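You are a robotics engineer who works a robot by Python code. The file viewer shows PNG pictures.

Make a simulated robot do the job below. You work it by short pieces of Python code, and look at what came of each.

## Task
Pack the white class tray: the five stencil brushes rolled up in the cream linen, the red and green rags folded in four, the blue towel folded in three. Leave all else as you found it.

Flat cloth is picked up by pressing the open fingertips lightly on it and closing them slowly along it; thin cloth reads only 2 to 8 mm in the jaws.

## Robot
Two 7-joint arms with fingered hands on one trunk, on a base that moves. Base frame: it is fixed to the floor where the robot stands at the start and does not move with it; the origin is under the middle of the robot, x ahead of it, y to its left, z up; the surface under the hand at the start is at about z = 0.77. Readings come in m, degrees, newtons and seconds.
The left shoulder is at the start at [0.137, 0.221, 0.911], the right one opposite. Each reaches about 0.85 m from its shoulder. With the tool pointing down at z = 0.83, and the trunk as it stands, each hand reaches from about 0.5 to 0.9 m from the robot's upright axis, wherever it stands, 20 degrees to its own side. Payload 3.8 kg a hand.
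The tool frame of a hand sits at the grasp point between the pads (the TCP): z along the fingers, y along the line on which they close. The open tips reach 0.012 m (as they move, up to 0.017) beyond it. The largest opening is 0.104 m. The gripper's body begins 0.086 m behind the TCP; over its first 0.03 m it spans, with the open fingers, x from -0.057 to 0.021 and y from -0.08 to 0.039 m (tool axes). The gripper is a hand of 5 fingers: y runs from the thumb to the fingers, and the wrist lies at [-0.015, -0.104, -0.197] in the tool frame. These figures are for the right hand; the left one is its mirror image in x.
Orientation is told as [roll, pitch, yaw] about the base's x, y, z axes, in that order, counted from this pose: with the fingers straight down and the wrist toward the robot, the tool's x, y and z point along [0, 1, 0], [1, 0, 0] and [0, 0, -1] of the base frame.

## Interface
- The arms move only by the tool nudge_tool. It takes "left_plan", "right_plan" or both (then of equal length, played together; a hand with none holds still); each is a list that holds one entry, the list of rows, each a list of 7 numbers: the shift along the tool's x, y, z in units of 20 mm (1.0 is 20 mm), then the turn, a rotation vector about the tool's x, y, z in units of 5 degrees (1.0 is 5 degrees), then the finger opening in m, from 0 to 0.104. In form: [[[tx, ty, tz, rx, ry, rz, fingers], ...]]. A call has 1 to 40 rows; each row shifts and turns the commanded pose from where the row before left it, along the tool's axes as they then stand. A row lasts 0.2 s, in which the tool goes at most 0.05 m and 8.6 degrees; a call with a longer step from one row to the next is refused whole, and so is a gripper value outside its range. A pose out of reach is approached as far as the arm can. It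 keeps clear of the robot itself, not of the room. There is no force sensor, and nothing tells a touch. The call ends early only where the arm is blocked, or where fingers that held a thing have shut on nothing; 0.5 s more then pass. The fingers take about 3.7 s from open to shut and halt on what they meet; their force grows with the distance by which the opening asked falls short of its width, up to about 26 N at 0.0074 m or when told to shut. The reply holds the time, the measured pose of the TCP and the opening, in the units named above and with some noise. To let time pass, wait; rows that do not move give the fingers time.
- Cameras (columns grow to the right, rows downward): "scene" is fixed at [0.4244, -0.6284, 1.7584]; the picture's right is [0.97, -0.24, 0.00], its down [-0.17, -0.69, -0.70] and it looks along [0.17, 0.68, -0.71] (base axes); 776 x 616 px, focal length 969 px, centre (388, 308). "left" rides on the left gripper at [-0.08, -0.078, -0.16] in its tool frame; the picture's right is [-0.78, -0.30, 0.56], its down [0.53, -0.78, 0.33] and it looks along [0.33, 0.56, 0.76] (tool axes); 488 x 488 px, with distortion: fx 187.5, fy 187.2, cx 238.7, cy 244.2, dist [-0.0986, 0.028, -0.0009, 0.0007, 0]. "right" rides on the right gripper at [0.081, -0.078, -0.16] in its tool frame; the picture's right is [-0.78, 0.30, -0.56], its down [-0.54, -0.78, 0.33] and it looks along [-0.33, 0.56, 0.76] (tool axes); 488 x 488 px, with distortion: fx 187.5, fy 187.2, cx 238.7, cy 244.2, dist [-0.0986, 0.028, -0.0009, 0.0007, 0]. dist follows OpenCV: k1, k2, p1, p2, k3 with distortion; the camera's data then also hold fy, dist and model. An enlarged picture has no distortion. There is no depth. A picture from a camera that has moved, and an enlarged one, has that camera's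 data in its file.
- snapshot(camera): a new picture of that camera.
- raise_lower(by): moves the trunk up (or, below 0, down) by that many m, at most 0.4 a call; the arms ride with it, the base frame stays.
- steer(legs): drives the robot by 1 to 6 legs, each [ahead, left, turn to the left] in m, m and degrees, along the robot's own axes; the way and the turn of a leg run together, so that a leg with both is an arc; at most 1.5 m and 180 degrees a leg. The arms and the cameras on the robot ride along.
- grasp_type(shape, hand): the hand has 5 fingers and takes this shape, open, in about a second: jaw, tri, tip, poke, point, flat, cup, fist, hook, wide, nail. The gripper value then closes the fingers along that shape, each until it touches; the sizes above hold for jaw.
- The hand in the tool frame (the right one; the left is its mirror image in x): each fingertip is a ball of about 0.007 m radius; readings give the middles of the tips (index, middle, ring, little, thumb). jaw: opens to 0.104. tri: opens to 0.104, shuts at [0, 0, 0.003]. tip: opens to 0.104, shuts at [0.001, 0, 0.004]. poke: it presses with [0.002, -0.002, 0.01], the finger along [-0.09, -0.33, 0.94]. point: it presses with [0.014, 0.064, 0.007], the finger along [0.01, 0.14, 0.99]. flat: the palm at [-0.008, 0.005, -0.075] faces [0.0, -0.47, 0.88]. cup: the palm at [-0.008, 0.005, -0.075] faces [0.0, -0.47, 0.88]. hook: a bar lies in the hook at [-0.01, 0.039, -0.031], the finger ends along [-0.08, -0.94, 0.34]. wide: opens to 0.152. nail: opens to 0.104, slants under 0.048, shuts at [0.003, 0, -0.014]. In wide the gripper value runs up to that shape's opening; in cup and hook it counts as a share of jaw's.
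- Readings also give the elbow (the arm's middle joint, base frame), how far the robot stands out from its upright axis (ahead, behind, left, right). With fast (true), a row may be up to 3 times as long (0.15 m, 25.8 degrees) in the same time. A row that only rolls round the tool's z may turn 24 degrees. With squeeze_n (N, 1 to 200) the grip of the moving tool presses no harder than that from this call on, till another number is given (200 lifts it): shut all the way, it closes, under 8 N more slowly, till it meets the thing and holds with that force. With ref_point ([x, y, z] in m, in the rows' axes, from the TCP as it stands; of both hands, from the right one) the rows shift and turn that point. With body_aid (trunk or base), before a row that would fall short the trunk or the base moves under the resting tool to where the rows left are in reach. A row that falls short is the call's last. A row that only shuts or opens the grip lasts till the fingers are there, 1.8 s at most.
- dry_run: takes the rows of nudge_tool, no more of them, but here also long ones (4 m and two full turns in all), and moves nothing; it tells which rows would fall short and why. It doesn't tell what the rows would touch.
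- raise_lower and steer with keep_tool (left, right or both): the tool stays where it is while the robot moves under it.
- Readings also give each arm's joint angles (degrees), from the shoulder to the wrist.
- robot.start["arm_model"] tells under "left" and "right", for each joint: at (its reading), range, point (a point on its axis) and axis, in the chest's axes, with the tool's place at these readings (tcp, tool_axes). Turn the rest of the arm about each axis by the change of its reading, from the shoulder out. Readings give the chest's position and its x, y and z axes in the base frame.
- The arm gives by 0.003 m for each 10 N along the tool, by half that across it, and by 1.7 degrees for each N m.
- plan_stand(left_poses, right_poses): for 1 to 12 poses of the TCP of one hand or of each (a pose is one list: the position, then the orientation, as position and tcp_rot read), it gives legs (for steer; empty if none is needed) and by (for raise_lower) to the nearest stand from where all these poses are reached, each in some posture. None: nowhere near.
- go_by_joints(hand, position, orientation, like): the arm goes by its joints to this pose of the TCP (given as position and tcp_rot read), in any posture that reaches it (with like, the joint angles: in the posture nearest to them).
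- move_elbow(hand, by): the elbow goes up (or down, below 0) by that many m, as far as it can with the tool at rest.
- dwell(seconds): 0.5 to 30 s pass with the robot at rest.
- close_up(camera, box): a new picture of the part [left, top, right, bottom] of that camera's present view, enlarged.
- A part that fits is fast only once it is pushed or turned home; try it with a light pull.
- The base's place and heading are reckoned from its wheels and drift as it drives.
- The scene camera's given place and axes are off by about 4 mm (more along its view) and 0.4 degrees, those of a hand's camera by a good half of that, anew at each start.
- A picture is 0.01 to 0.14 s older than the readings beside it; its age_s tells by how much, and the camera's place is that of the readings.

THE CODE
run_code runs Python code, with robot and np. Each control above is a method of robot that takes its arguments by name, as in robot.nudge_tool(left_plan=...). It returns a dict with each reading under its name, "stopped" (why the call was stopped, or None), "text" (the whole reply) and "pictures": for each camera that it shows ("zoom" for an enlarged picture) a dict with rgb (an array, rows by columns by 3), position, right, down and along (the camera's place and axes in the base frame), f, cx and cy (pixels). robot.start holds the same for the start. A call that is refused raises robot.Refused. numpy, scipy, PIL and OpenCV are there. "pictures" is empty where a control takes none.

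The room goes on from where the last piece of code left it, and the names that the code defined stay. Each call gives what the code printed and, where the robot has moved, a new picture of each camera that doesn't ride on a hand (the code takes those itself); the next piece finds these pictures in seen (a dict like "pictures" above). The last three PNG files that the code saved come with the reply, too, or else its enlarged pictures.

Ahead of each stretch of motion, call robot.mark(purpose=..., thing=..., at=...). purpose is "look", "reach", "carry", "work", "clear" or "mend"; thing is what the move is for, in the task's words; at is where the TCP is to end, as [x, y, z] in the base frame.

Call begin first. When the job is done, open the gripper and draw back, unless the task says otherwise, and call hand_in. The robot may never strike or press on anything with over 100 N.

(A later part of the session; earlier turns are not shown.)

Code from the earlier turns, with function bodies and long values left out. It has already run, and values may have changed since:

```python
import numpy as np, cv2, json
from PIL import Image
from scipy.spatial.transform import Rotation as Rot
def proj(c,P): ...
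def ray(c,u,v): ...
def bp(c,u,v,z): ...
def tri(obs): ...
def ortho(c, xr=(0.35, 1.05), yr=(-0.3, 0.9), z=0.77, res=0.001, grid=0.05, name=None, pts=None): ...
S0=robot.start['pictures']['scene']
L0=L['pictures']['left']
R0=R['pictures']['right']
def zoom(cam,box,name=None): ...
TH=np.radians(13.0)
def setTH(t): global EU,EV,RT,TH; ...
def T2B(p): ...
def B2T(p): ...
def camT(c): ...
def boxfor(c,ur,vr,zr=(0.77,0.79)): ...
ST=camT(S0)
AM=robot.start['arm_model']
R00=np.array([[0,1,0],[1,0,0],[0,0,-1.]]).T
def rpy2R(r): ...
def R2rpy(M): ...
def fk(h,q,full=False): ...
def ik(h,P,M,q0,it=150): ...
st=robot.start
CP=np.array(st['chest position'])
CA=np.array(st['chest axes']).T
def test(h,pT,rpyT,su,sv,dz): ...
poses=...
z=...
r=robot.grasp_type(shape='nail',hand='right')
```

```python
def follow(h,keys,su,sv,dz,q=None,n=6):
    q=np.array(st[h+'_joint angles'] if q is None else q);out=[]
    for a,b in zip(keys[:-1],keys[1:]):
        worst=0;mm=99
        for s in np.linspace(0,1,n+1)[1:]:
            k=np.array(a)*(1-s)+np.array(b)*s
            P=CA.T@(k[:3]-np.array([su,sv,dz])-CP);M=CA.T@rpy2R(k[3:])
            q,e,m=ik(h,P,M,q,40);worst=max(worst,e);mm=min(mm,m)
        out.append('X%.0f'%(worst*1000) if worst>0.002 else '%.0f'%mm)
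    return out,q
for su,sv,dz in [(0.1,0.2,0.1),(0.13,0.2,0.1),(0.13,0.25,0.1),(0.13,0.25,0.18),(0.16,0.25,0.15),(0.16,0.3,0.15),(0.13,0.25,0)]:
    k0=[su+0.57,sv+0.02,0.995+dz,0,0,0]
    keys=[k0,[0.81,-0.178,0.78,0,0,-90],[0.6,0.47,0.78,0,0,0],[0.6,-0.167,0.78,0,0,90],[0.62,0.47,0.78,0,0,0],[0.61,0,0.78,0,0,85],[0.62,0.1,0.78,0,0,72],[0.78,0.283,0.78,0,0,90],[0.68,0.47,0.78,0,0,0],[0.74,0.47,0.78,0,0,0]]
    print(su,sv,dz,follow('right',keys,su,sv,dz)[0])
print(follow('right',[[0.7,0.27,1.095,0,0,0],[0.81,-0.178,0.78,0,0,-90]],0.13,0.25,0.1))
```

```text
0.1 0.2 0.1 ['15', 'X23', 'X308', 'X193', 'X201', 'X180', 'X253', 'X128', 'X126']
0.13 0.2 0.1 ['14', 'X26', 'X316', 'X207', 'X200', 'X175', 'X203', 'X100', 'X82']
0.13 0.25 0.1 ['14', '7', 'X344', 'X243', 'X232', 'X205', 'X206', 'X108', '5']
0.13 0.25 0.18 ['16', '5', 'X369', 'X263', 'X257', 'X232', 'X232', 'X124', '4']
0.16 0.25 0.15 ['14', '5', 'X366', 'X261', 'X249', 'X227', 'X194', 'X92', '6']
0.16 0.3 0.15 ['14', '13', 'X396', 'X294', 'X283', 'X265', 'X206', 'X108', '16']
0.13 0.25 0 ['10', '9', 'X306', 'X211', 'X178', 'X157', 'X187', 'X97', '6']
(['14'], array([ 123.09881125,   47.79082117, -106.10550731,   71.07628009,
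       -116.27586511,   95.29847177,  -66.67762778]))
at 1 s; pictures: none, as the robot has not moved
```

```python
QN=np.array([90,40,-50,70,90,-60,0.])
for h in('left','right'):
    p,m,pts,ax=fk(h,QN,True);print(h,(CP+CA@p).round(2),R2rpy(CA@m).round(),'elbow',(CP+CA@pts[3]).round(2))
def solve(h,pT,rpyT,su,sv,dz,q0=QN):
    P=CA.T@(np.array(pT)-np.array([su,sv,dz])-CP);M=CA.T@rpy2R(rpyT)
    q,e,m=ik(h,P,M,q0,120);pts=fk(h,q,True)[2]
    return q.round(),round(e*1000),round(m),(CP+CA@pts[3]+[su,sv,dz]).round(2)
for su,sv,dz in [(0.13,0.25,0.12),(0.13,0.3,0.2)]:
    print(su,sv,dz)
    for h,p,r in [('right',[0.81,-0.178,0.78],[0,0,-90]),('right',[0.6,-0.167,0.78],[0,0,90]),('right',[0.6,-0.167,0.78],[0,0,-90]),('right',[0.6,0,0.78],[0,0,85]),('right',[0.62,0.1,0.78],[0,0,72]),('right',[0.78,0.28,0.78],[0,0,90]),('right',[0.6,0.47,0.78],[0,0,0]),('right',[0.72,0.47,0.78],[0,0,0]),('right',[0.52,0.36,0.78],[0,0,0]),('right',[0.8,0.36,0.78],[0,0,0]),('left',[0.52,0.58,0.78],[0,0,0]),('left',[0.8,0.58,0.78],[0,0,0])]:
        print(h,p,r,*solve(h,p,r,su,sv,dz))
```

```text
left [0.74 0.17 0.72] [-27.  -6. -23.] elbow [0.36 0.39 0.82]
right [ 0.74 -0.17  0.72] [27. -6. 23.] elbow [ 0.36 -0.39  0.82]
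0.13 0.25 0.12
right [0.81, -0.178, 0.78] [0, 0, -90] [110.  48. -89.  70.  53. -99. 111.] 0 16 [ 0.48 -0.17  1.01]
right [0.6, -0.167, 0.78] [0, 0, 90] [ 59.  92. -42.  95. 128. -80. -93.] 0 35 [ 0.29 -0.26  1.03]
right [0.6, -0.167, 0.78] [0, 0, -90] [  88.   84.  -71.  126.   54. -109.  128.] 0 6 [ 0.32 -0.26  1.01]
right [0.6, 0, 0.78] [0, 0, 85] [ 55.  82. -34. 119. 112. -67. -59.] 0 25 [ 0.31 -0.26  0.99]
right [0.62, 0.1, 0.78] [0, 0, 72] [ 72.  69. -51. 125.  91. -61. -25.] 0 19 [ 0.37 -0.24  0.96]
right [0.78, 0.28, 0.78] [0, 0, 90] [ 96.  17. -64.  67.  91. -73. -49.] 0 40 [ 0.54 -0.03  0.94]
right [0.6, 0.47, 0.78] [0, 0, 0] [114. -15. -97.  88.  51. -93. 104.] 0 8 [0.54 0.13 1.01]
right [0.72, 0.47, 0.78] [0, 0, 0] [107. -15. -89.  66.  43. -84.  83.] 0 8 [0.54 0.14 0.99]
right [0.52, 0.36, 0.78] [0, 0, 0] [ 124.   -0. -103.  122.   59.  -96.  124.] 0 19 [0.56 0.06 1.06]
right [0.8, 0.36, 0.78] [0, 0, 0] [105.   2. -84.  72.  42. -79.  72.] 0 25 [0.55 0.05 0.97]
left [0.52, 0.58, 0.78] [0, 0, 0] [ 82. 129. -78. 144.  53. -35.  51.] 105 0 [0.14 0.72 1.13]
left [0.8, 0.58, 0.78] [0, 0, 0] [ 84.  66. -59.  99.  58. -61.  33.] 0 45 [0.39 0.73 0.97]
0.13 0.3 0.2
right [0.81, -0.178, 0.78] [0, 0, -90] [ 93.  47. -72.  60.  40. -91. 105.] 0 24 [ 0.47 -0.11  1.03]
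right [0.6, -0.167, 0.78] [0, 0, 90] [  34.   80.  -18.   80.  119.  -83. -103.] 0 32 [ 0.3  -0.21  1.06]
right [0.6, -0.167, 0.78] [0, 0, -90] [ 65.  85. -60. 118.  46. -95. 127.] 0 20 [ 0.31 -0.21  1.08]
right [0.6, 0, 0.78] [0, 0, 85] [ 40.  82. -31. 109. 113. -62. -75.] 0 35 [ 0.3  -0.21  1.06]
right [0.62, 0.1, 0.78] [0, 0, 72] [ 55.  72. -46. 118.  92. -53. -41.] 0 26 [ 0.34 -0.19  1.03]
right [0.78, 0.28, 0.78] [0, 0, 90] [ 87.  21. -62.  66.  89. -70. -58.] 0 44 [ 0.52 -0.    0.98]
right [0.6, 0.47, 0.78] [0, 0, 0] [ 93.  -4. -95.  96.  29. -96.  99.] 0 19 [0.53 0.13 0.99]
right [0.72, 0.47, 0.78] [0, 0, 0] [ 92.  -6. -86.  74.  28. -83.  82.] 0 17 [0.53 0.14 0.99]
right [0.52, 0.36, 0.78] [0, 0, 0] [  84.   15.  -96.  127.   20. -108.  103.] 0 7 [0.51 0.03 0.95]
right [0.8, 0.36, 0.78] [0, 0, 0] [ 90.   9. -78.  77.  29. -76.  69.] 0 32 [0.53 0.06 0.99]
left [0.52, 0.58, 0.78] [0, 0, 0] [ 54. 108. -70. 144.  12. -45.  87.] 79 0 [0.25 0.81 1.17]
left [0.8, 0.58, 0.78] [0, 0, 0] [ 76.  58. -60.  97.  45. -57.  42.] 0 47 [0.41 0.76 1.01]
at 1 s; pictures: none, as the robot has not moved
```

```python
robot.mark(purpose='reach',thing='yellow stencil brush',at=list(T2B([0.81,-0.178,0.78]).round(3)))
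r=robot.raise_lower(by=0.15); print(r['text'])
last=r
```

```text
time_s: 3.3
left_position: [0.3912, 0.4337, 1.1488]
left_tcp_rot: [0.2, -0.2, 0.2]
left_finger_gap: 0.1037
left_shape: jaw
left_fingertips: [[-0.006, 0.0579, 0.0029], [0.0115, 0.0581, 0.0043], [0.0282, 0.0596, 0.0002], [0.0427, 0.0569, -0.0192], [0.0001, -0.0589, 0.0019]]
left_joint angles: [-3.4, 85.6, 65.0, 110.9, 91.8, -103.0, 17.3]
left_elbow: [0.08, 0.5138, 1.0968]
right_position: [0.5715, 0.0197, 1.1432]
right_tcp_rot: [0.0, 0.5, 0.2]
right_finger_gap: 0.104
right_shape: nail
right_fingertips: [[0.0003, 0.0581, 0.0012], [-0.0089, -0.0035, -0.0471], [-0.0249, -0.007, -0.0551], [-0.0371, -0.0092, -0.0612], [-0.001, -0.0602, 0.0026]]
right_joint angles: [128.2, 15.3, -83.5, 77.4, -100.0, 91.6, -118.7]
right_elbow: [0.3238, -0.2701, 1.2299]
trunk travel left (down, up): [-0.181, 0.275]
robot x, y, heading: [0.0024, 0.0036, -0.1]
stands out: [0.64, 0.32, 0.58, 0.34]
chest position: [0.0285, 0.0003, 1.1041]
chest axes: [[0.9798, -0.0001, -0.2002], [0.0001, 1.0, -0.0002], [0.2002, 0.0002, 0.9798]]
at 3 s; pictures: scene
```

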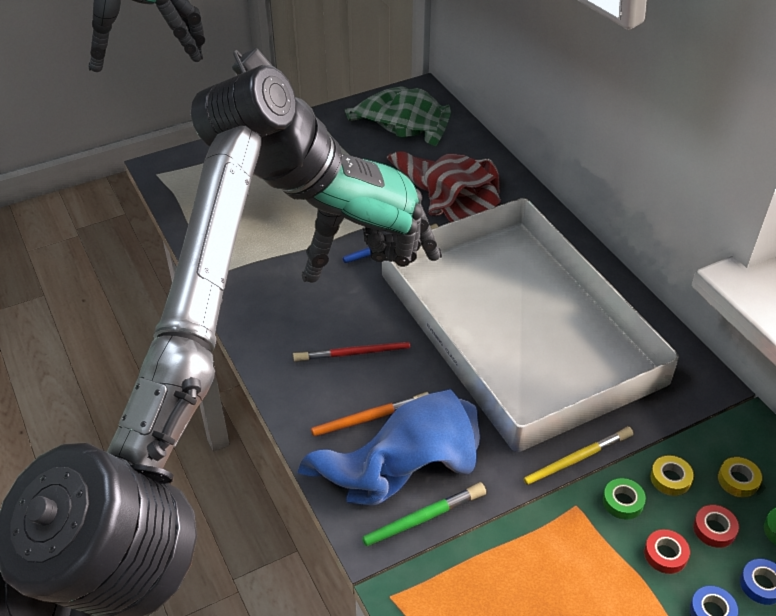

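```python
def snap(cam): return robot.snapshot(camera=cam)['pictures'][cam]
def up(c,name,k=2): Image.fromarray(c['rgb']).resize((c['rgb'].shape[1]*k,c['rgb'].shape[0]*k),Image.LANCZOS).save(name)
S1=seen['scene'];L1=snap('left');R1=snap('right')
up(L1,'l.png');up(R1,'r.png')
CP=np.array(last['chest position']);CA=np.array(last['chest axes']).T
for su,sv in [(0.18,0.27),(0.21,0.27),(0.2,0.32)]:
    print(su,sv)
    for h,p,r in [('right',[0.81,-0.178,0.78],[0,0,-90]),('right',[0.6,-0.167,0.78],[0,0,90]),('right',[0.6,0,0.78],[0,0,85]),('right',[0.62,0.1,0.78],[0,0,72]),('right',[0.78,0.28,0.78],[0,0,90]),('right',[0.6,0.47,0.78],[0,0,0]),('right',[0.72,0.47,0.78],[0,0,0])]:
        print(h,p,r,*solve(h,p,r,su,sv,0))
```

```text
0.18 0.27
right [0.81, -0.178, 0.78] [0, 0, -90] [ 83.  42. -78.  57.  43. -92. 106.] 0 23 [ 0.47 -0.12  1.03]
right [0.6, -0.167, 0.78] [0, 0, 90] [ 30.  79. -28.  84. 118. -83. -97.] 0 32 [ 0.29 -0.24  1.04]
right [0.6, 0, 0.78] [0, 0, 85] [ 36.  76. -38. 109. 108. -65. -67.] 0 35 [ 0.31 -0.23  1.03]
right [0.62, 0.1, 0.78] [0, 0, 72] [ 50.  67. -53. 116.  89. -56. -35.] 0 28 [ 0.35 -0.21  1.  ]
right [0.78, 0.28, 0.78] [0, 0, 90] [ 76.  14. -63.  56.  89. -71. -59.] 0 37 [0.51 0.   0.98]
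right [0.6, 0.47, 0.78] [0, 0, 0] [ 82. -10. -95.  87.  34. -93.  98.] 0 13 [0.51 0.13 1.  ]
right [0.72, 0.47, 0.78] [0, 0, 0] [ 81. -13. -86.  63.  32. -80.  79.] 0 10 [0.51 0.14 1.  ]
0.21 0.27
right [0.81, -0.178, 0.78] [0, 0, -90] [ 83.  49. -81.  69.  46. -94. 111.] 0 21 [ 0.48 -0.15  1.03]
right [0.6, -0.167, 0.78] [0, 0, 90] [  36.   90.  -44.   90.  128.  -75. -102.] 0 36 [ 0.31 -0.24  1.09]
right [0.6, 0, 0.78] [0, 0, 85] [ 34.  84. -41. 115. 113. -58. -69.] 0 29 [ 0.32 -0.24  1.06]
right [0.62, 0.1, 0.78] [0, 0, 72] [ 47.  72. -53. 123.  88. -53. -33.] 0 21 [ 0.36 -0.22  1.01]
right [0.78, 0.28, 0.78] [0, 0, 90] [ 73.  20. -64.  69.  88. -69. -53.] 0 43 [ 0.53 -0.02  0.97]
right [0.6, 0.47, 0.78] [0, 0, 0] [ 83. -10. -97.  91.  36. -96. 102.] 0 13 [0.54 0.13 1.  ]
right [0.72, 0.47, 0.78] [0, 0, 0] [ 80. -11. -88.  70.  32. -84.  84.] 0 12 [0.54 0.14 1.  ]
0.2 0.32
right [0.81, -0.178, 0.78] [0, 0, -90] [ 81.  49. -75.  59.  42. -90. 103.] 0 25 [ 0.47 -0.1   1.03]
right [0.6, -0.167, 0.78] [0, 0, 90] [  27.   83.  -27.   77.  122.  -85. -106.] 0 30 [ 0.31 -0.19  1.05]
right [0.6, 0, 0.78] [0, 0, 85] [ 33.  87. -39. 108. 119. -62. -79.] 0 36 [ 0.3  -0.19  1.07]
right [0.62, 0.1, 0.78] [0, 0, 72] [ 42.  77. -46. 118.  98. -53. -44.] 0 26 [ 0.33 -0.18  1.03]
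right [0.78, 0.28, 0.78] [0, 0, 90] [ 72.  25. -62.  68.  91. -72. -58.] 0 43 [0.52 0.   0.97]
right [0.6, 0.47, 0.78] [0, 0, 0] [ 86.  -1. -99. 101.  37. -94. 104.] 0 21 [0.55 0.13 1.01]
right [0.72, 0.47, 0.78] [0, 0, 0] [ 81.  -1. -88.  80.  32. -84.  84.] 0 22 [0.54 0.14 0.99]
at 3 s; pictures: l.png, r.png
```

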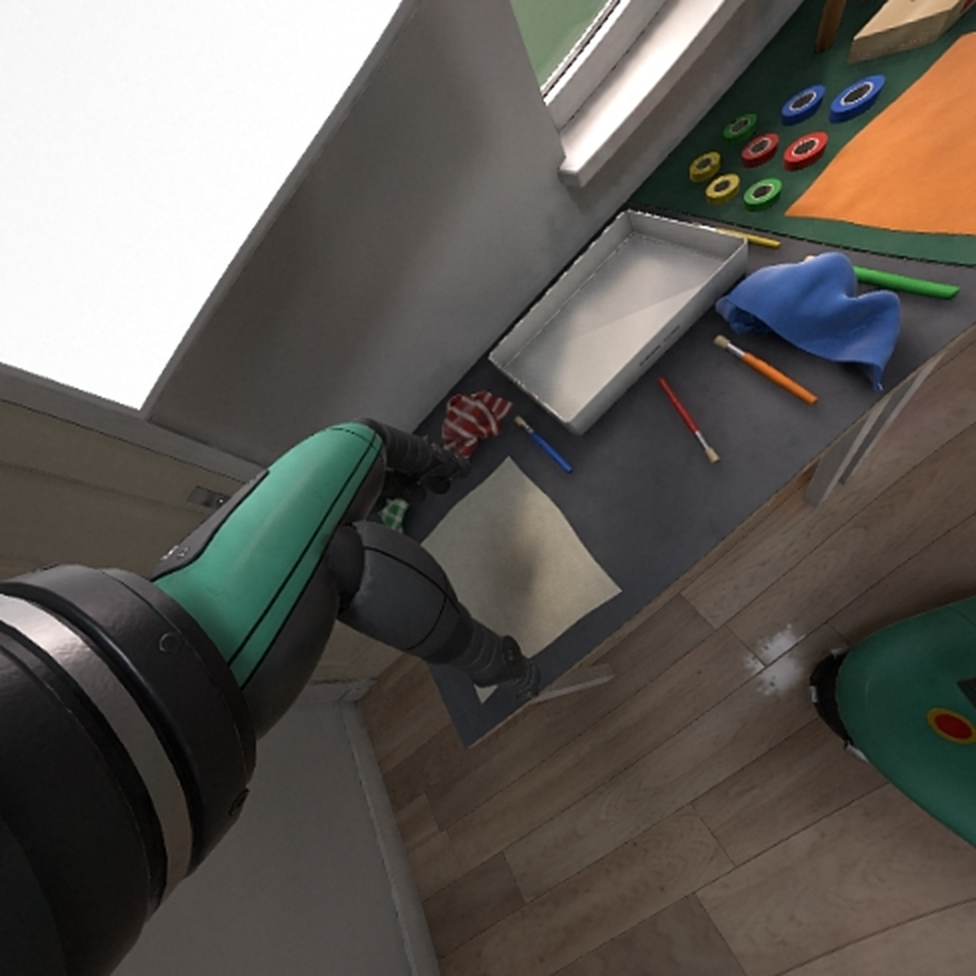

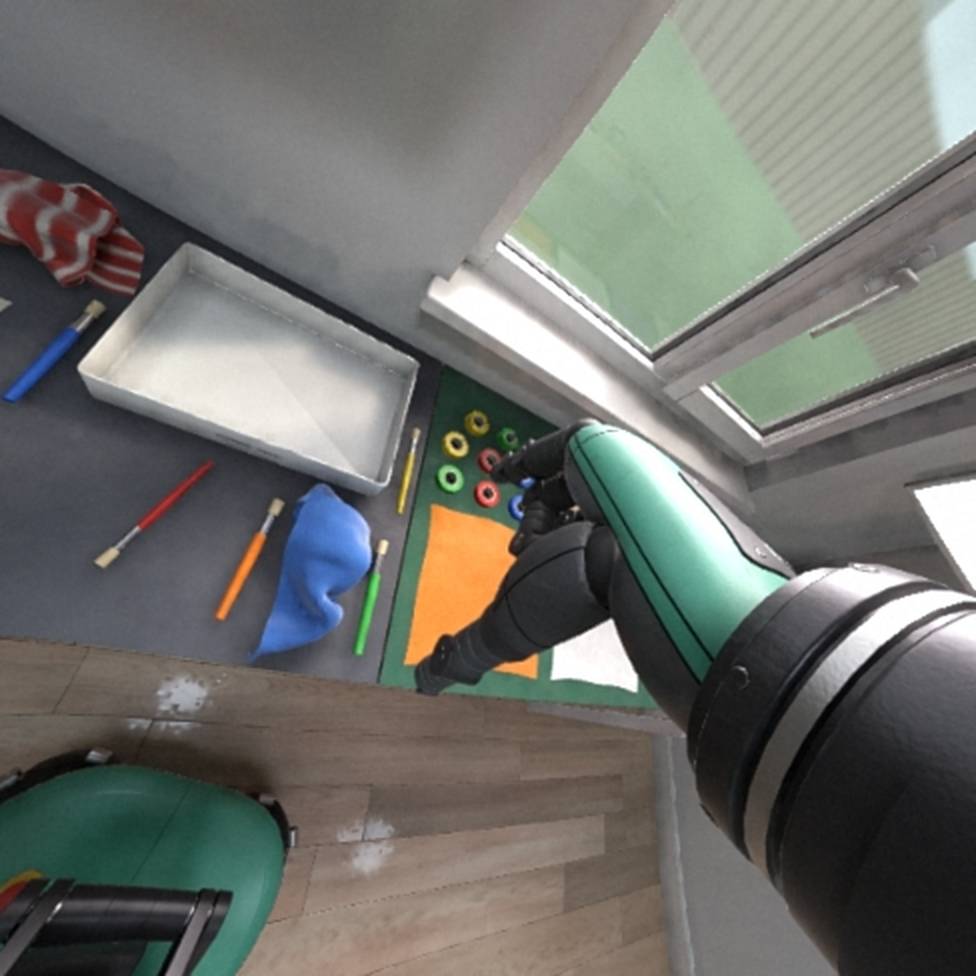

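```python
def drive(su,sv,**kw):
    global last
    x,y,hd=last['robot x, y, heading'];hd=np.radians(hd)
    d=T2B([su,sv,0])[:2]-[x,y];c,s=np.cos(hd),np.sin(hd)
    d=np.array([c*d[0]+s*d[1],-s*d[0]+c*d[1]]);t=TH-hd
    if abs(t)>1e-3:
        V=np.array([[np.sin(t),-(1-np.cos(t))],[1-np.cos(t),np.sin(t)]])/t; d=np.linalg.solve(V,d)
    if abs(t)<np.radians(0.7): t=0
    last=robot.steer(legs=[[float(d[0]),float(d[1]),float(np.degrees(t))]],**kw)
    print('drive',last['stopped'],B2T(list(last['robot x, y, heading'][:2])+[0]).round(3),last['robot x, y, heading'][2])
def pose(h,r=None):
    r=r or last
    return B2T(r[h+'_position']), RT.T@rpy2R(r[h+'_tcp_rot'])
def show(h):
    P,M=pose(h);print(h,P.round(4),R2rpy(M).round(1),'gap',last[h+'_finger_gap'],'q',last[h+'_joint angles'],'elbow',B2T(last[h+'_elbow']).round(2),'t',last['time_s'])
def tips(h):
    P,M=pose(h);return P+np.array(last[h+'_fingertips'])@M.T
def mark(p,t,at): robot.mark(purpose=p,thing=t,at=[float(x) for x in T2B(at).round(3)])
def solveT(h,p,r,q0=QN):
    cp=B2T(last['chest position']);ca=RT.T@np.array(last['chest axes']).T
    q,e,m=ik(h,ca.T@(np.array(p)-cp),ca.T@rpy2R(r),q0,120)
    return q.round(),round(e*1000),round(m),(cp+ca@fk(h,q,True)[2][3]).round(2)
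mark('reach','yellow stencil brush',[0.81,-0.178,0.78])
drive(0.18,0.29);show('left');show('right');print(last['stands out'])
```

```text
drive None [0.177 0.291 0.   ] 13.6
left [0.5639 0.7221 1.1494] [ 0.1 -0.3  0.2] gap 0.1037 q [-3.4, 85.7, 65.1, 110.8, 91.9, -102.9, 17.3] elbow [0.25 0.8  1.1 ] t 6.0
right [0.7441 0.3086 1.1446] [0.  0.4 0.2] gap 0.104 q [128.3, 15.3, -83.4, 77.4, -100.0, 91.7, -118.7] elbow [0.5  0.02 1.23] t 6.0
[0.64, 0.38, 0.58, 0.36]
at 6 s; pictures: scene
```

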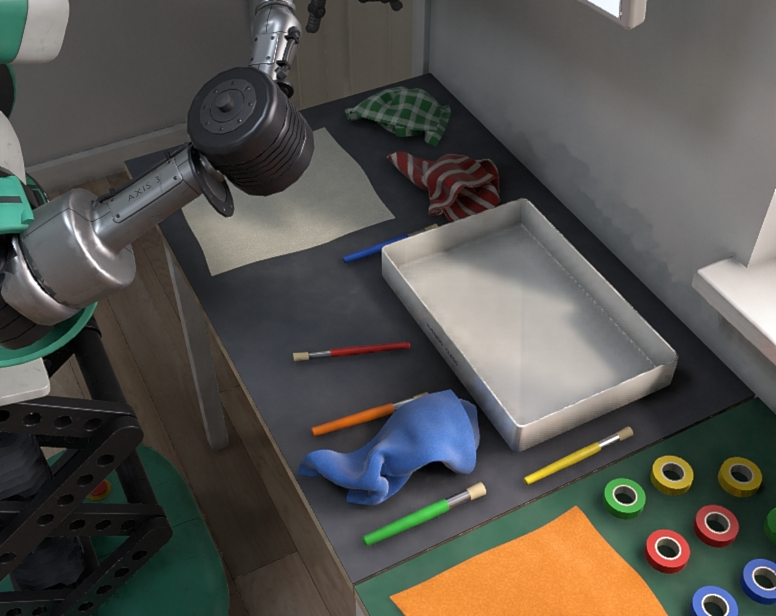

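```python
ZT=0.77
HUE=dict(red=(176,8),orange=(13,7),yellow=(27,7),green=(62,14),blue=(113,9))
def brush(c,col,ctr,z=ZT+0.006,half=(0.1,0.05),name=None,smin=130):
    res=0.0005;ur=(ctr[0]-half[0],ctr[0]+half[0]);vr=(ctr[1]-half[1],ctr[1]+half[1])
    im=ortho(c,ur,vr,z=z,res=res,grid=0.01,name=name)
    hsv=cv2.cvtColor(cv2.GaussianBlur(im,(0,0),1),cv2.COLOR_RGB2HSV).astype(int);h0,dh=HUE[col]
    m=((np.abs((hsv[...,0]-h0+90)%180-90)<=dh)&(hsv[...,1]>smin)&(hsv[...,2]>45)).astype(np.uint8)
    m=cv2.morphologyEx(m,cv2.MORPH_CLOSE,np.ones((7,7),np.uint8));m=cv2.morphologyEx(m,cv2.MORPH_OPEN,np.ones((5,5),np.uint8))
    n,lab,stt,cen=cv2.connectedComponentsWithStats(m);k=1+np.argmax(stt[1:,4])
    rr,cc=np.nonzero(lab==k);X=np.stack([ur[1]-rr*res,vr[1]-cc*res],1);mu=X.mean(0)
    w,V=np.linalg.eigh(np.cov((X-mu).T));d=V[:,1]*(1 if V[0,1]>0 else -1);s=(X-mu)@d
    lo,hi=np.percentile(s,[0.3,99.7])
    return (mu+d*(lo+hi)/2).round(4),round(np.degrees(np.arctan2(d[1],d[0])),1),round(hi-lo,3),round(len(X)*res*res/(hi-lo),4)
def zoomT(cam,ur,vr,zr=(0.77,0.79),name=None):
    c=camT(snap(cam));return camT(zoom(cam,boxfor(c,ur,vr,zr),name))
BR=dict(red=(0.65,0.095),orange=(0.58,0.0),green=(0.57,-0.167),yellow=(0.78,-0.18),blue=(0.755,0.283))
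for col,ctr in BR.items():
    for cam in('scene','right'):
        try:
            z=zoomT(cam,(ctr[0]-0.1,ctr[0]+0.1),(ctr[1]-0.05,ctr[1]+0.05));print(col,cam,brush(z,col,ctr))
        except Exception as e: print(col,cam,'-',str(e)[:60])
    for nm,c in(('R0',R0),('R1',R1),('L0',L0),('L1',L1)):
        try: print('    ',nm,brush(camT(c),col,ctr))
        except Exception as e: pass
S2=seen['scene'];L2=snap('left');R2=snap('right')
up(L2,'l.png');up(R2,'r.png');ortho(camT(R2),(0.43,1.12),(-0.27,0.72),name='o1.png',res=0.0008);
```

```text
red scene (array([0.6546, 0.0932]), np.float64(-19.1), np.float64(0.108), np.float64(0.0131))
red right (array([0.6521, 0.0885]), np.float64(-18.8), np.float64(0.108), np.float64(0.011))
     R0 (array([0.6506, 0.0876]), np.float64(-19.2), np.float64(0.106), np.float64(0.0108))
     R1 (array([0.6532, 0.0883]), np.float64(-19.1), np.float64(0.104), np.float64(0.0102))
     L0 (array([0.6589, 0.0882]), np.float64(-19.0), np.float64(0.105), np.float64(0.0098))
     L1 (array([0.6627, 0.088 ]), np.float64(-19.3), np.float64(0.106), np.float64(0.0108))
orange scene (array([ 0.5806, -0.006 ]), np.float64(-6.0), np.float64(0.11), np.float64(0.0163))
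orange right (array([ 0.5774, -0.0131]), np.float64(-6.4), np.float64(0.109), np.float64(0.0169))
     R0 (array([ 0.5771, -0.012 ]), np.float64(-6.5), np.float64(0.11), np.float64(0.0145))
     R1 (array([ 0.5794, -0.0118]), np.float64(-6.5), np.float64(0.108), np.float64(0.015))
     L0 (array([ 0.5825, -0.0138]), np.float64(-8.0), np.float64(0.114), np.float64(0.0162))
     L1 (array([ 0.5863, -0.0142]), np.float64(-7.3), np.float64(0.115), np.float64(0.0173))
green scene (array([ 0.5698, -0.1707]), np.float64(0.1), np.float64(0.11), np.float64(0.0136))
green right (array([ 0.5453, -0.1808]), np.float64(-0.3), np.float64(0.067), np.float64(0.0144))
     R0 (array([ 0.5666, -0.1754]), np.float64(0.4), np.float64(0.105), np.float64(0.0109))
     R1 (array([ 0.5701, -0.1747]), np.float64(0.4), np.float64(0.101), np.float64(0.0084))
     L0 (array([ 0.5982, -0.1786]), np.float64(1.6), np.float64(0.012), np.float64(0.0062))
     L1 (array([ 0.5665, -0.1802]), np.float64(-1.3), np.float64(0.095), np.float64(0.0108))
yellow scene (array([ 0.7798, -0.1848]), np.float64(1.4), np.float64(0.112), np.float64(0.0125))
yellow right (array([ 0.7334, -0.1911]), np.float64(-9.2), np.float64(0.02), np.float64(0.0121))
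     R0 (array([ 0.7745, -0.1864]), np.float64(2.4), np.float64(0.105), np.float64(0.007))
     R1 (array([ 0.7791, -0.1871]), np.float64(1.9), np.float64(0.099), np.float64(0.0085))
     L0 (array([ 0.7537, -0.1937]), np.float64(0.2), np.float64(0.051), np.float64(0.0105))
     L1 (array([ 0.7583, -0.1957]), np.float64(-1.9), np.float64(0.052), np.float64(0.0123))
blue scene (array([0.7548, 0.2742]), np.float64(4.0), np.float64(0.113), np.float64(0.0121))
blue right (array([0.7507, 0.2664]), np.float64(0.6), np.float64(0.11), np.float64(0.0123))
     R0 (array([0.7963, 0.2619]), np.float64(23.0), np.float64(0.026), np.float64(0.0064))
     R1 (array([0.7525, 0.2653]), np.float64(0.6), np.float64(0.111), np.float64(0.015))
     L0 (array([0.7618, 0.2685]), np.float64(1.2), np.float64(0.117), np.float64(0.0125))
     L1 (array([0.7635, 0.268 ]), np.float64(0.1), np.float64(0.113), np.float64(0.0139))
at 6 s; pictures: l.png, r.png, o1.png
```

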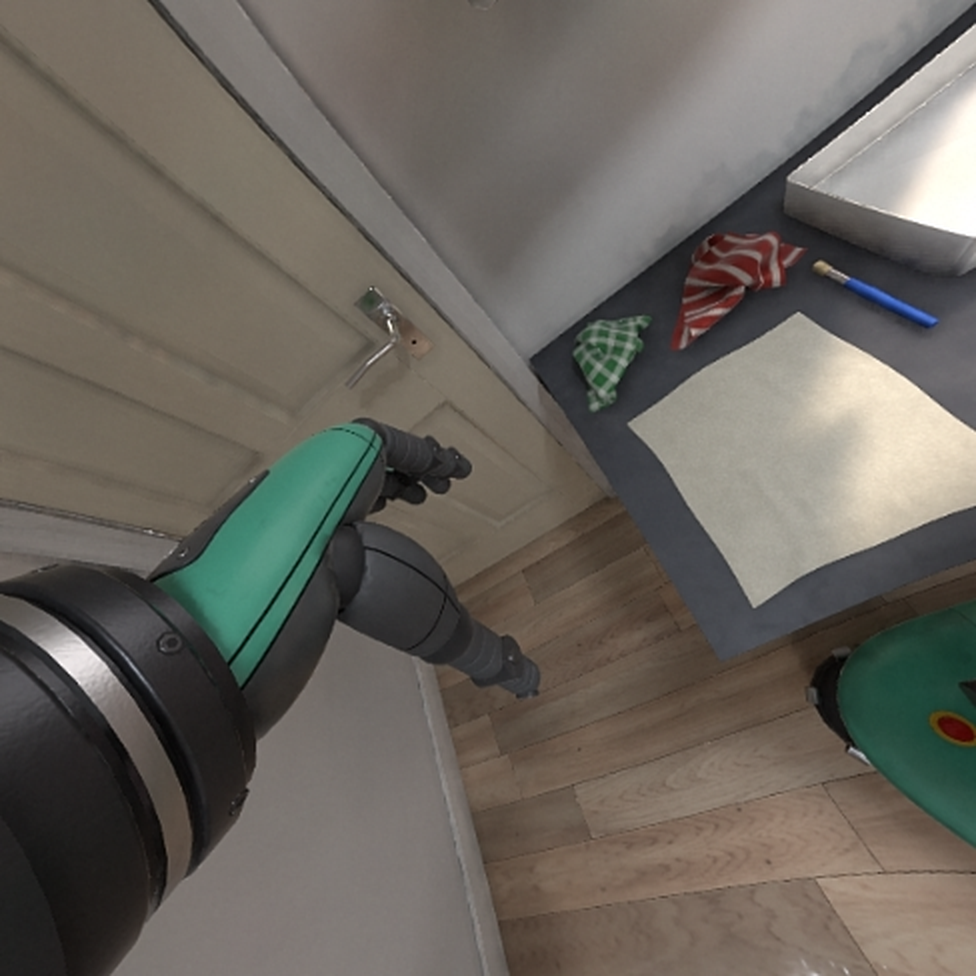

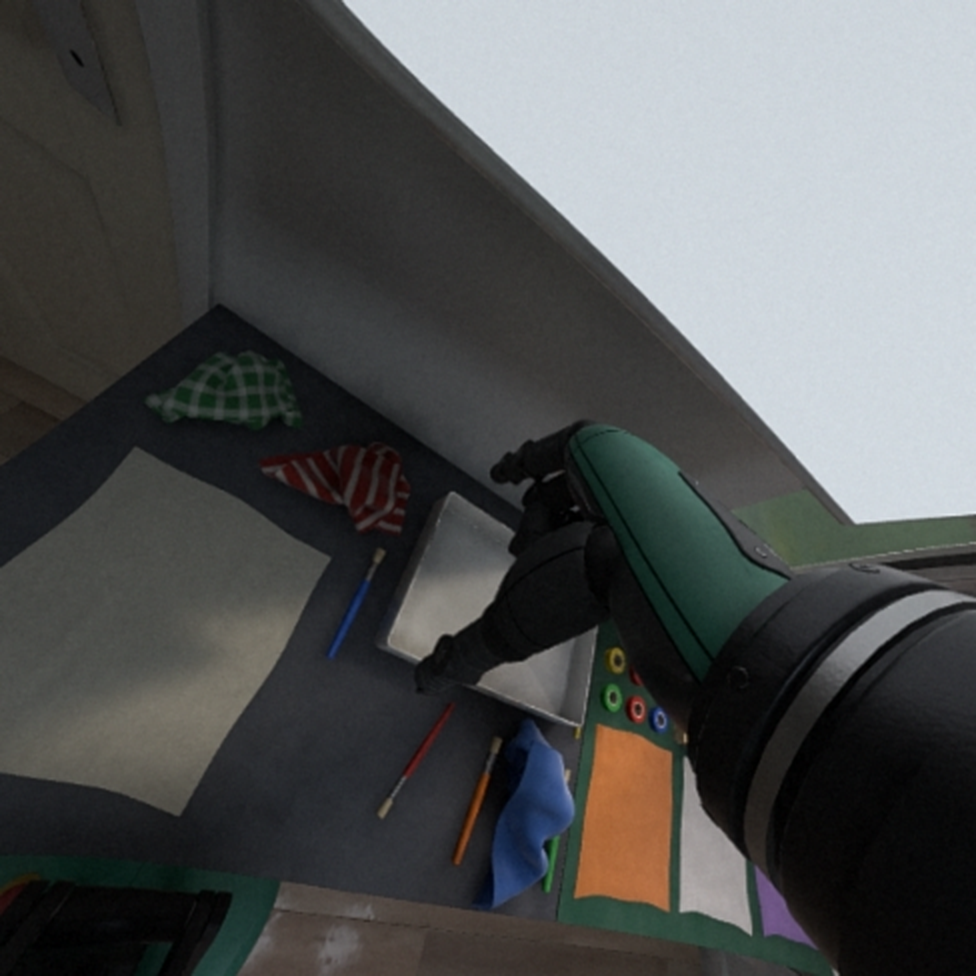

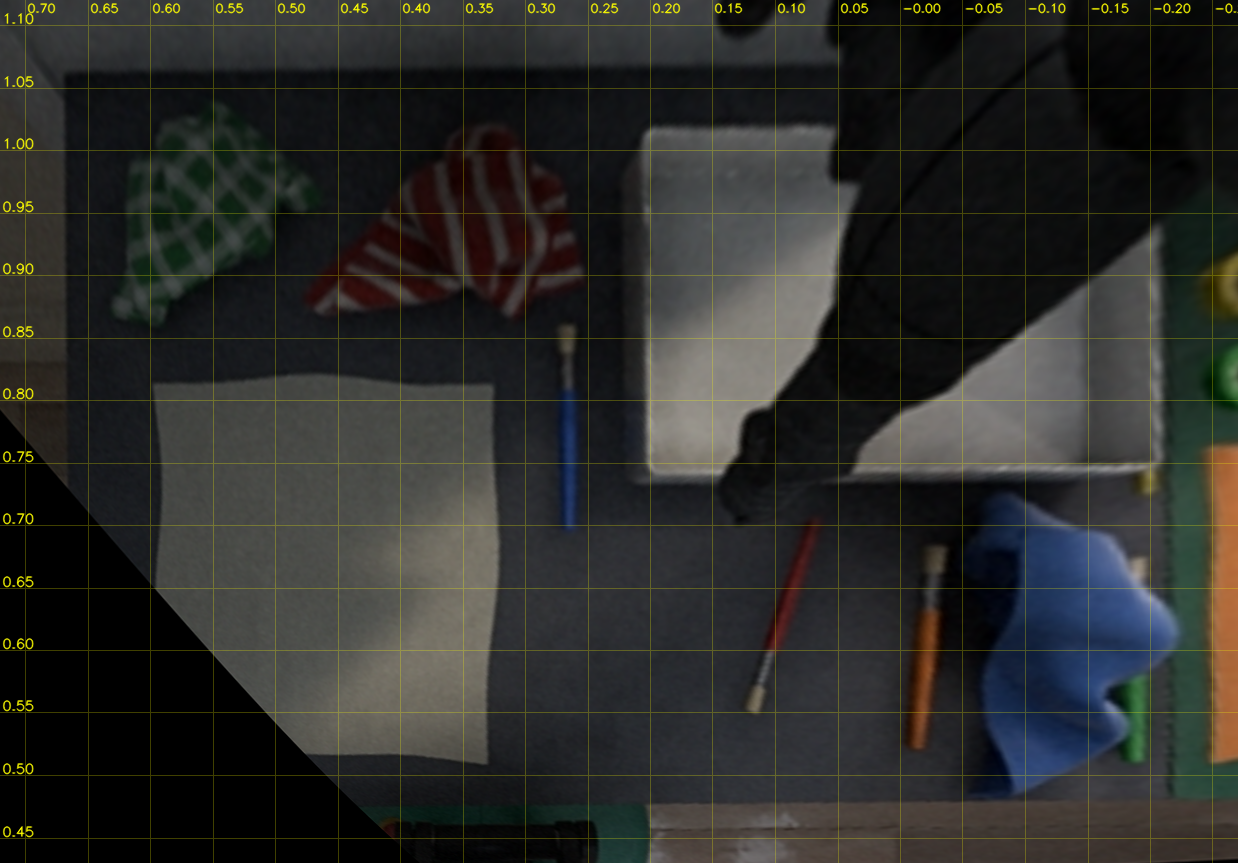

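```python
from scipy.interpolate import PchipInterpolator
CMD={};GR={'left':0.104,'right':0.104}
def sync(h):
    P,M=pose(h);CMD[h]=(P,M)
def gbj(h,p,r,like=None):
    global last
    if like is None: like=solveT(h,p,r)[0]
    last=robot.go_by_joints(hand=h,position=[float(x) for x in T2B(p)],orientation=[float(x) for x in R2rpy(RT@rpy2R(r))],like=[float(x) for x in like])
    print('gbj',last['stopped']);CMD[h]=(np.array(p,float),rpy2R(r));show(h)
def K(p,yaw=0,lean=0,side=0,g=None,n=None):
    # lean: about the tool's x before yaw (+ = wrist goes over toward the finger side); side: about the pinch axis
    return dict(p=np.array(p,float),a=np.array([side,lean,yaw],float),g=g,n=n)
def a2R(a): return rpy2R(a)
def unwrap_a(M,ref):
    a=R2rpy(M);return a+360*np.round((ref-a)/360)
def samples(h,keys,ns):
    P0,M0=CMD[h];g=GR[h]
    X=[np.r_[P0,unwrap_a(M0,keys[0]['a']),g]]
    for k in keys:
        g=g if k['g'] is None else k['g'];X.append(np.r_[k['p'],k['a'],g])
    X=np.array(X);t=np.r_[0,np.cumsum(ns)].astype(float)
    from scipy.interpolate import CubicHermiteSpline
    if len(X)>2: D=PchipInterpolator(t,X).derivative()(t)
    else: D=np.zeros_like(X)
    D[0]=0.6*(X[1]-X[0])/ns[0];D[-1]=0.5*(X[-1]-X[-2])/ns[-1]
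    tt=np.arange(1,t[-1]+1);Y=CubicHermiteSpline(t,X,D)(tt);Y[:,6]=np.interp(tt,t,X[:,6])
    return Y
def torows(h,Y):
    P,M=CMD[h];rows=[]
    for y in Y:
        M2=a2R(y[3:6]);rows.append(list(M.T@(y[:3]-P)/0.02)+list(np.degrees(Rot.from_matrix(M.T@M2).as_rotvec())/5)+[float(np.clip(y[6],0,0.152))]);P,M=y[:3],M2
    return [[float(v) for v in r] for r in rows]
def plan(KS,v=0.036,w=6.5):
    nk=len(next(iter(KS.values())));ns=[]
    for i in range(nk):
        n=1
        for h,keys in KS.items():
            k=keys[i];p0,M0=CMD[h] if i==0 else (keys[i-1]['p'],a2R(keys[i-1]['a']))
            ang=np.degrees(Rot.from_matrix(M0.T@a2R(k['a'])).magnitude())
            n=max(n,int(np.ceil(np.linalg.norm(k['p']-p0)/v)),int(np.ceil(ang/w)),k['n'] or 1)
        ns.append(n)
    while True:
        YS={h:samples(h,keys,ns) for h,keys in KS.items()};RS={h:torows(h,YS[h]) for h in KS};bad=None
        for h in KS:
            A=np.array(RS[h]);b=np.nonzero((np.linalg.norm(A[:,:3],axis=1)>2.45)|(np.linalg.norm(A[:,3:6],axis=1)>1.68))[0]
            if len(b):bad=b[0]
        if bad is None:return YS,RS
        ns[int(np.searchsorted(np.cumsum(ns),bad+1))]+=1
def dry(**KS):
    YS,RS=plan(KS);n=len(next(iter(RS.values())))
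    if n>40: YS,RS=plan({h:[dict(k,n=None) for k in ks] for h,ks in KS.items()},0.05,8.5)
    r=robot.dry_run(**{h+'_plan':[RS[h][:40]] for h in RS});print(n,'rows:',r['text'][:900])
def go(v=0.036,w=6.5,sq=None,quiet=False,**KS):
    global last
    YS,RS=plan(KS,v,w);n=len(next(iter(RS.values())))
    for i in range(0,n,40):
        kw={h+'_plan':[RS[h][i:i+40]] for h in RS}
        if sq is not None: kw['squeeze_n']=sq
        last=robot.nudge_tool(**kw)
        if last['stopped']:
            print('STOPPED',last['stopped'])
            for h in RS: sync(h);GR[h]=RS[h][min(i+39,n-1)][6];show(h)
            raise RuntimeError('stopped')
        for h in RS:
            y=YS[h][min(i+39,n-1)];CMD[h]=(y[:3].copy(),a2R(y[3:6]));GR[h]=y[6]
    for h in RS:
        P,M=pose(h)
        if not quiet: show(h);print('   err mm',((P-CMD[h][0])*1000).round(1),'rows',n)
def here(h,dp=(0,0,0),g=None,n=None):
    P,M=CMD[h];a=R2rpy(M);return dict(p=P+np.array(dp),a=a,g=g,n=n)
sync('left');sync('right')
print(solveT('right',[0.603,-0.015,0.90],[0,0,83.6]))
mark('reach','orange stencil brush',[0.603,-0.015,0.765])
gbj('right',[0.603,-0.015,0.90],[0,0,83.6])
```

```text
(array([ 51.,  83., -36., 109., 118., -77., -63.]), 0, 35, array([ 0.29, -0.22,  1.07]))
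gbj None
right [ 0.6027 -0.0158  0.9   ] [-0.2 -0.2 83.4] gap 0.104 q [51.6, 83.2, -37.0, 108.8, 118.7, -76.5, -63.0] elbow [ 0.29 -0.22  1.07] t 10.8
at 11 s; pictures: scene
```

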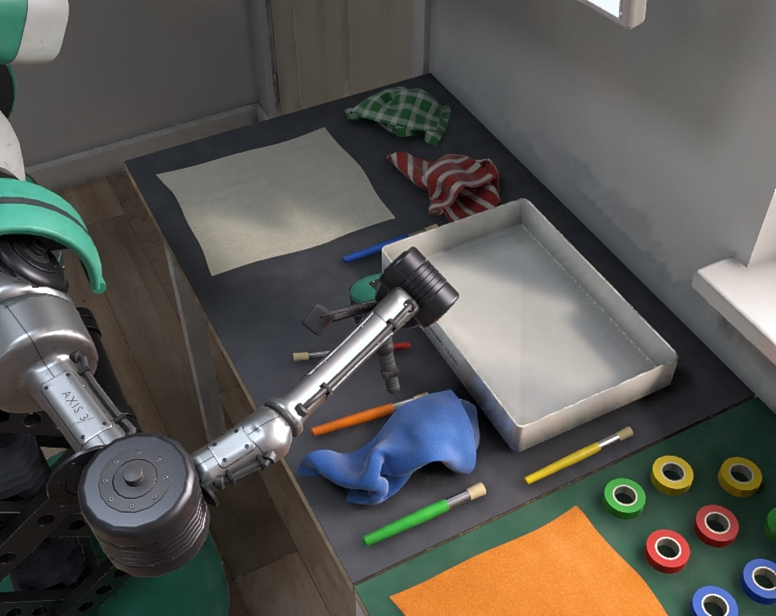

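```python
R3=camT(snap('right'))
print(brush(R3,'orange',(0.58,-0.01)),brush(R3,'red',(0.65,0.09)))
go(right=[K([0.603,-0.015,0.815],83.6,g=0.025,n=16)])
print(last['right_fingertips']);print(tips('right').round(4))
R4=camT(snap('right'));up(R4,'r.png')
z=zoomT('right',(0.51,0.70),(-0.05,0.03),(0.77,0.83),'z1.png');print(brush(z,'orange',(0.58,-0.01)))
zoomT('scene',(0.52,0.70),(-0.05,0.03),(0.77,0.88),'z2.png');
```

```text
(array([ 0.5716, -0.0058]), np.float64(-6.4), np.float64(0.111), np.float64(0.015)) (array([0.6447, 0.095 ]), np.float64(-20.0), np.float64(0.106), np.float64(0.0123))
right [ 0.6033 -0.0154  0.8147] [-0.2 -0.2 83.6] gap 0.0269 q [43.8, 80.8, -41.6, 106.4, 114.8, -67.7, -70.1] elbow [ 0.29 -0.22  1.05] t 14.5
   err mm [ 0.3 -0.4 -0.3] rows 16
[[0.0027, 0.018, -0.0142], [-0.0089, -0.0043, -0.048], [-0.0249, -0.007, -0.0551], [-0.0372, -0.0082, -0.062], [0.0023, -0.021, -0.0149]]
[[ 0.6026  0.0027  0.829 ]
 [ 0.6115 -0.0208  0.8627]
 [ 0.6271 -0.0253  0.8699]
 [ 0.6392 -0.0279  0.8768]
 [ 0.5987 -0.0361  0.8295]]
(array([ 0.574 , -0.0064]), np.float64(-6.0), np.float64(0.11), np.float64(0.0139))
at 14 s; pictures: scene, r.png, z1.png, z2.png
```

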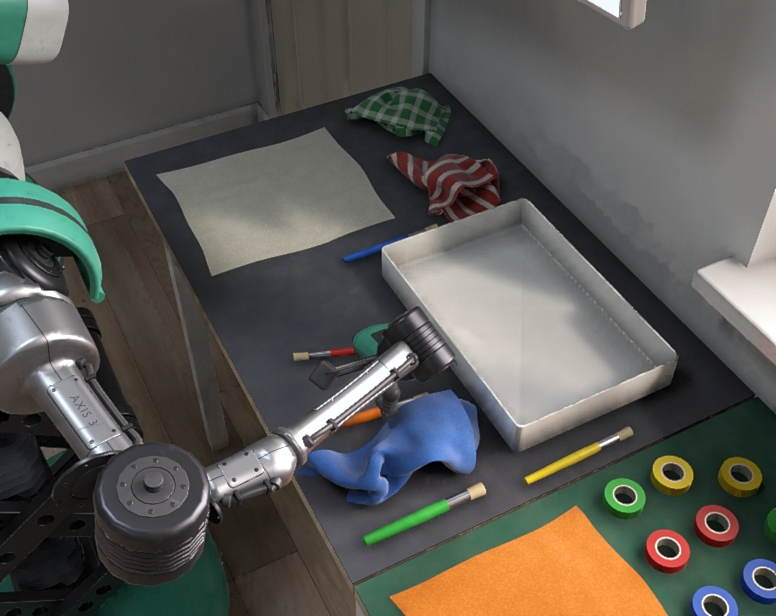

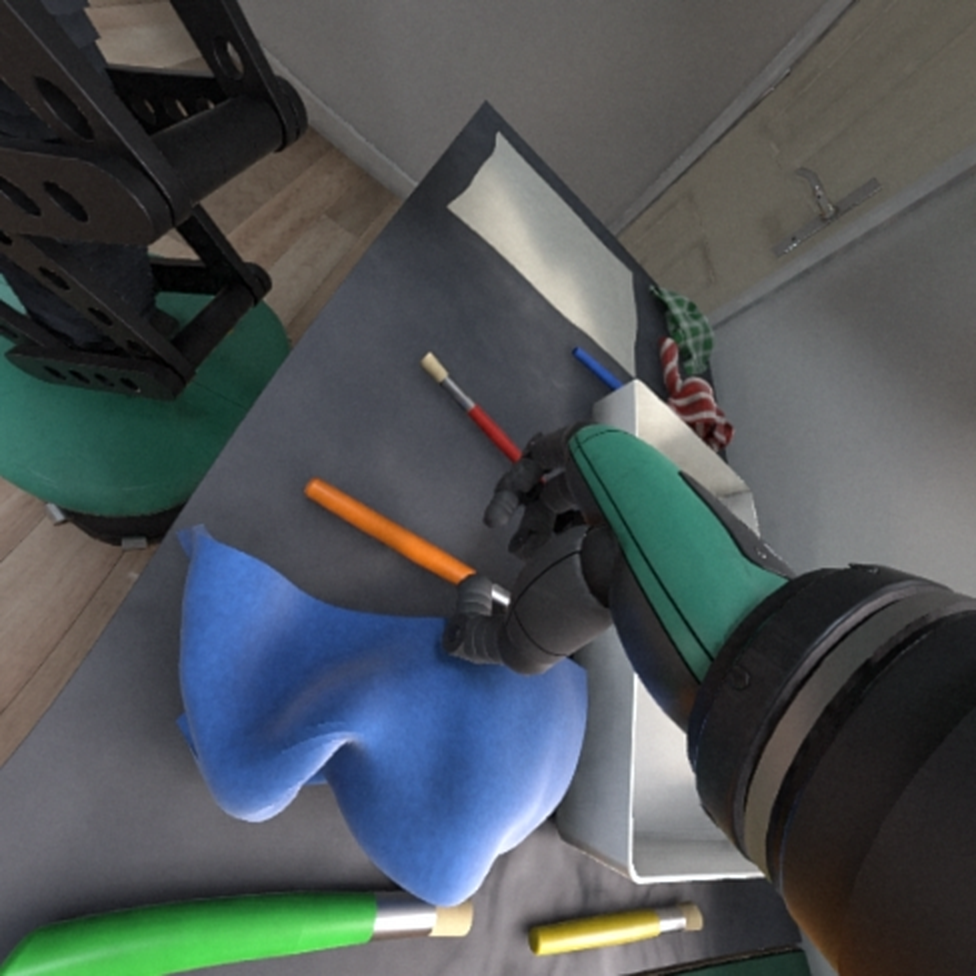

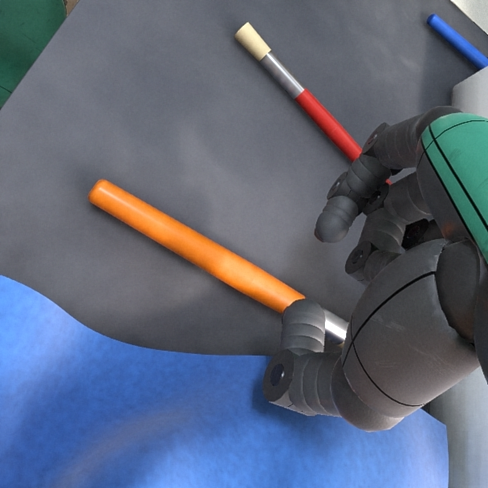

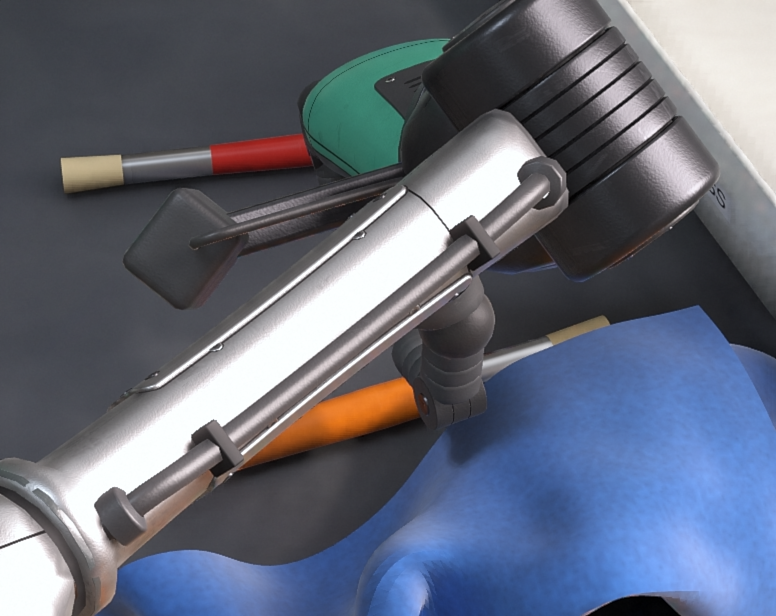

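```python
def draw(c,pts,name,rad=0.007,col=(0,255,255),k=2,extra=None):
    im=cv2.resize(np.ascontiguousarray(c['rgb']),None,fx=k,fy=k,interpolation=cv2.INTER_CUBIC)
    im=(255*(im/255.)**0.75).astype(np.uint8)
    for p in np.atleast_2d(pts):
        uv=(proj(c,p)[0]+0.5)*k-0.5;d=(p-c['position'])@c['along']
        cv2.circle(im,(int(uv[0]),int(uv[1])),max(2,int(rad*c['f']/d*k)),col,1,cv2.LINE_AA);cv2.circle(im,(int(uv[0]),int(uv[1])),1,col,1)
    Image.fromarray(im).save(name)
T=tips('right')
uv=proj(R4,T[[0,4]]).mean(0)
z=camT(zoom('right',[int(uv[0]-45),int(uv[1]-45),int(uv[0]+45),int(uv[1]+45)]));draw(z,T,'z1.png')
z=zoomT('scene',(0.56,0.64),(-0.07,0.0),(0.81,0.86));draw(z,T[[4]],'z2.png',k=1)
for zz in (0.770,0.776,0.782):
    print(zz,[brush(c,'orange',(0.58,-0.01),z=zz)[0] for c in (camT(R0),camT(R2),R3,R4,camT(S0))])
```

```text
0.77 [array([ 0.5782, -0.0119]), array([ 0.5762, -0.0189]), array([ 0.5728, -0.0041]), array([ 0.5756, -0.004 ]), array([ 0.5822, -0.0009])]
0.776 [array([ 0.5771, -0.012 ]), array([ 0.5773, -0.0144]), array([ 0.5716, -0.0058]), array([ 0.5738, -0.0064]), array([ 0.5804, -0.0052])]
0.782 [array([ 0.5759, -0.0121]), array([ 0.5783, -0.0098]), array([ 0.5703, -0.0075]), array([ 0.572 , -0.0088]), array([ 0.5784, -0.0095])]
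at 14 s; pictures: z1.png, z2.png
```

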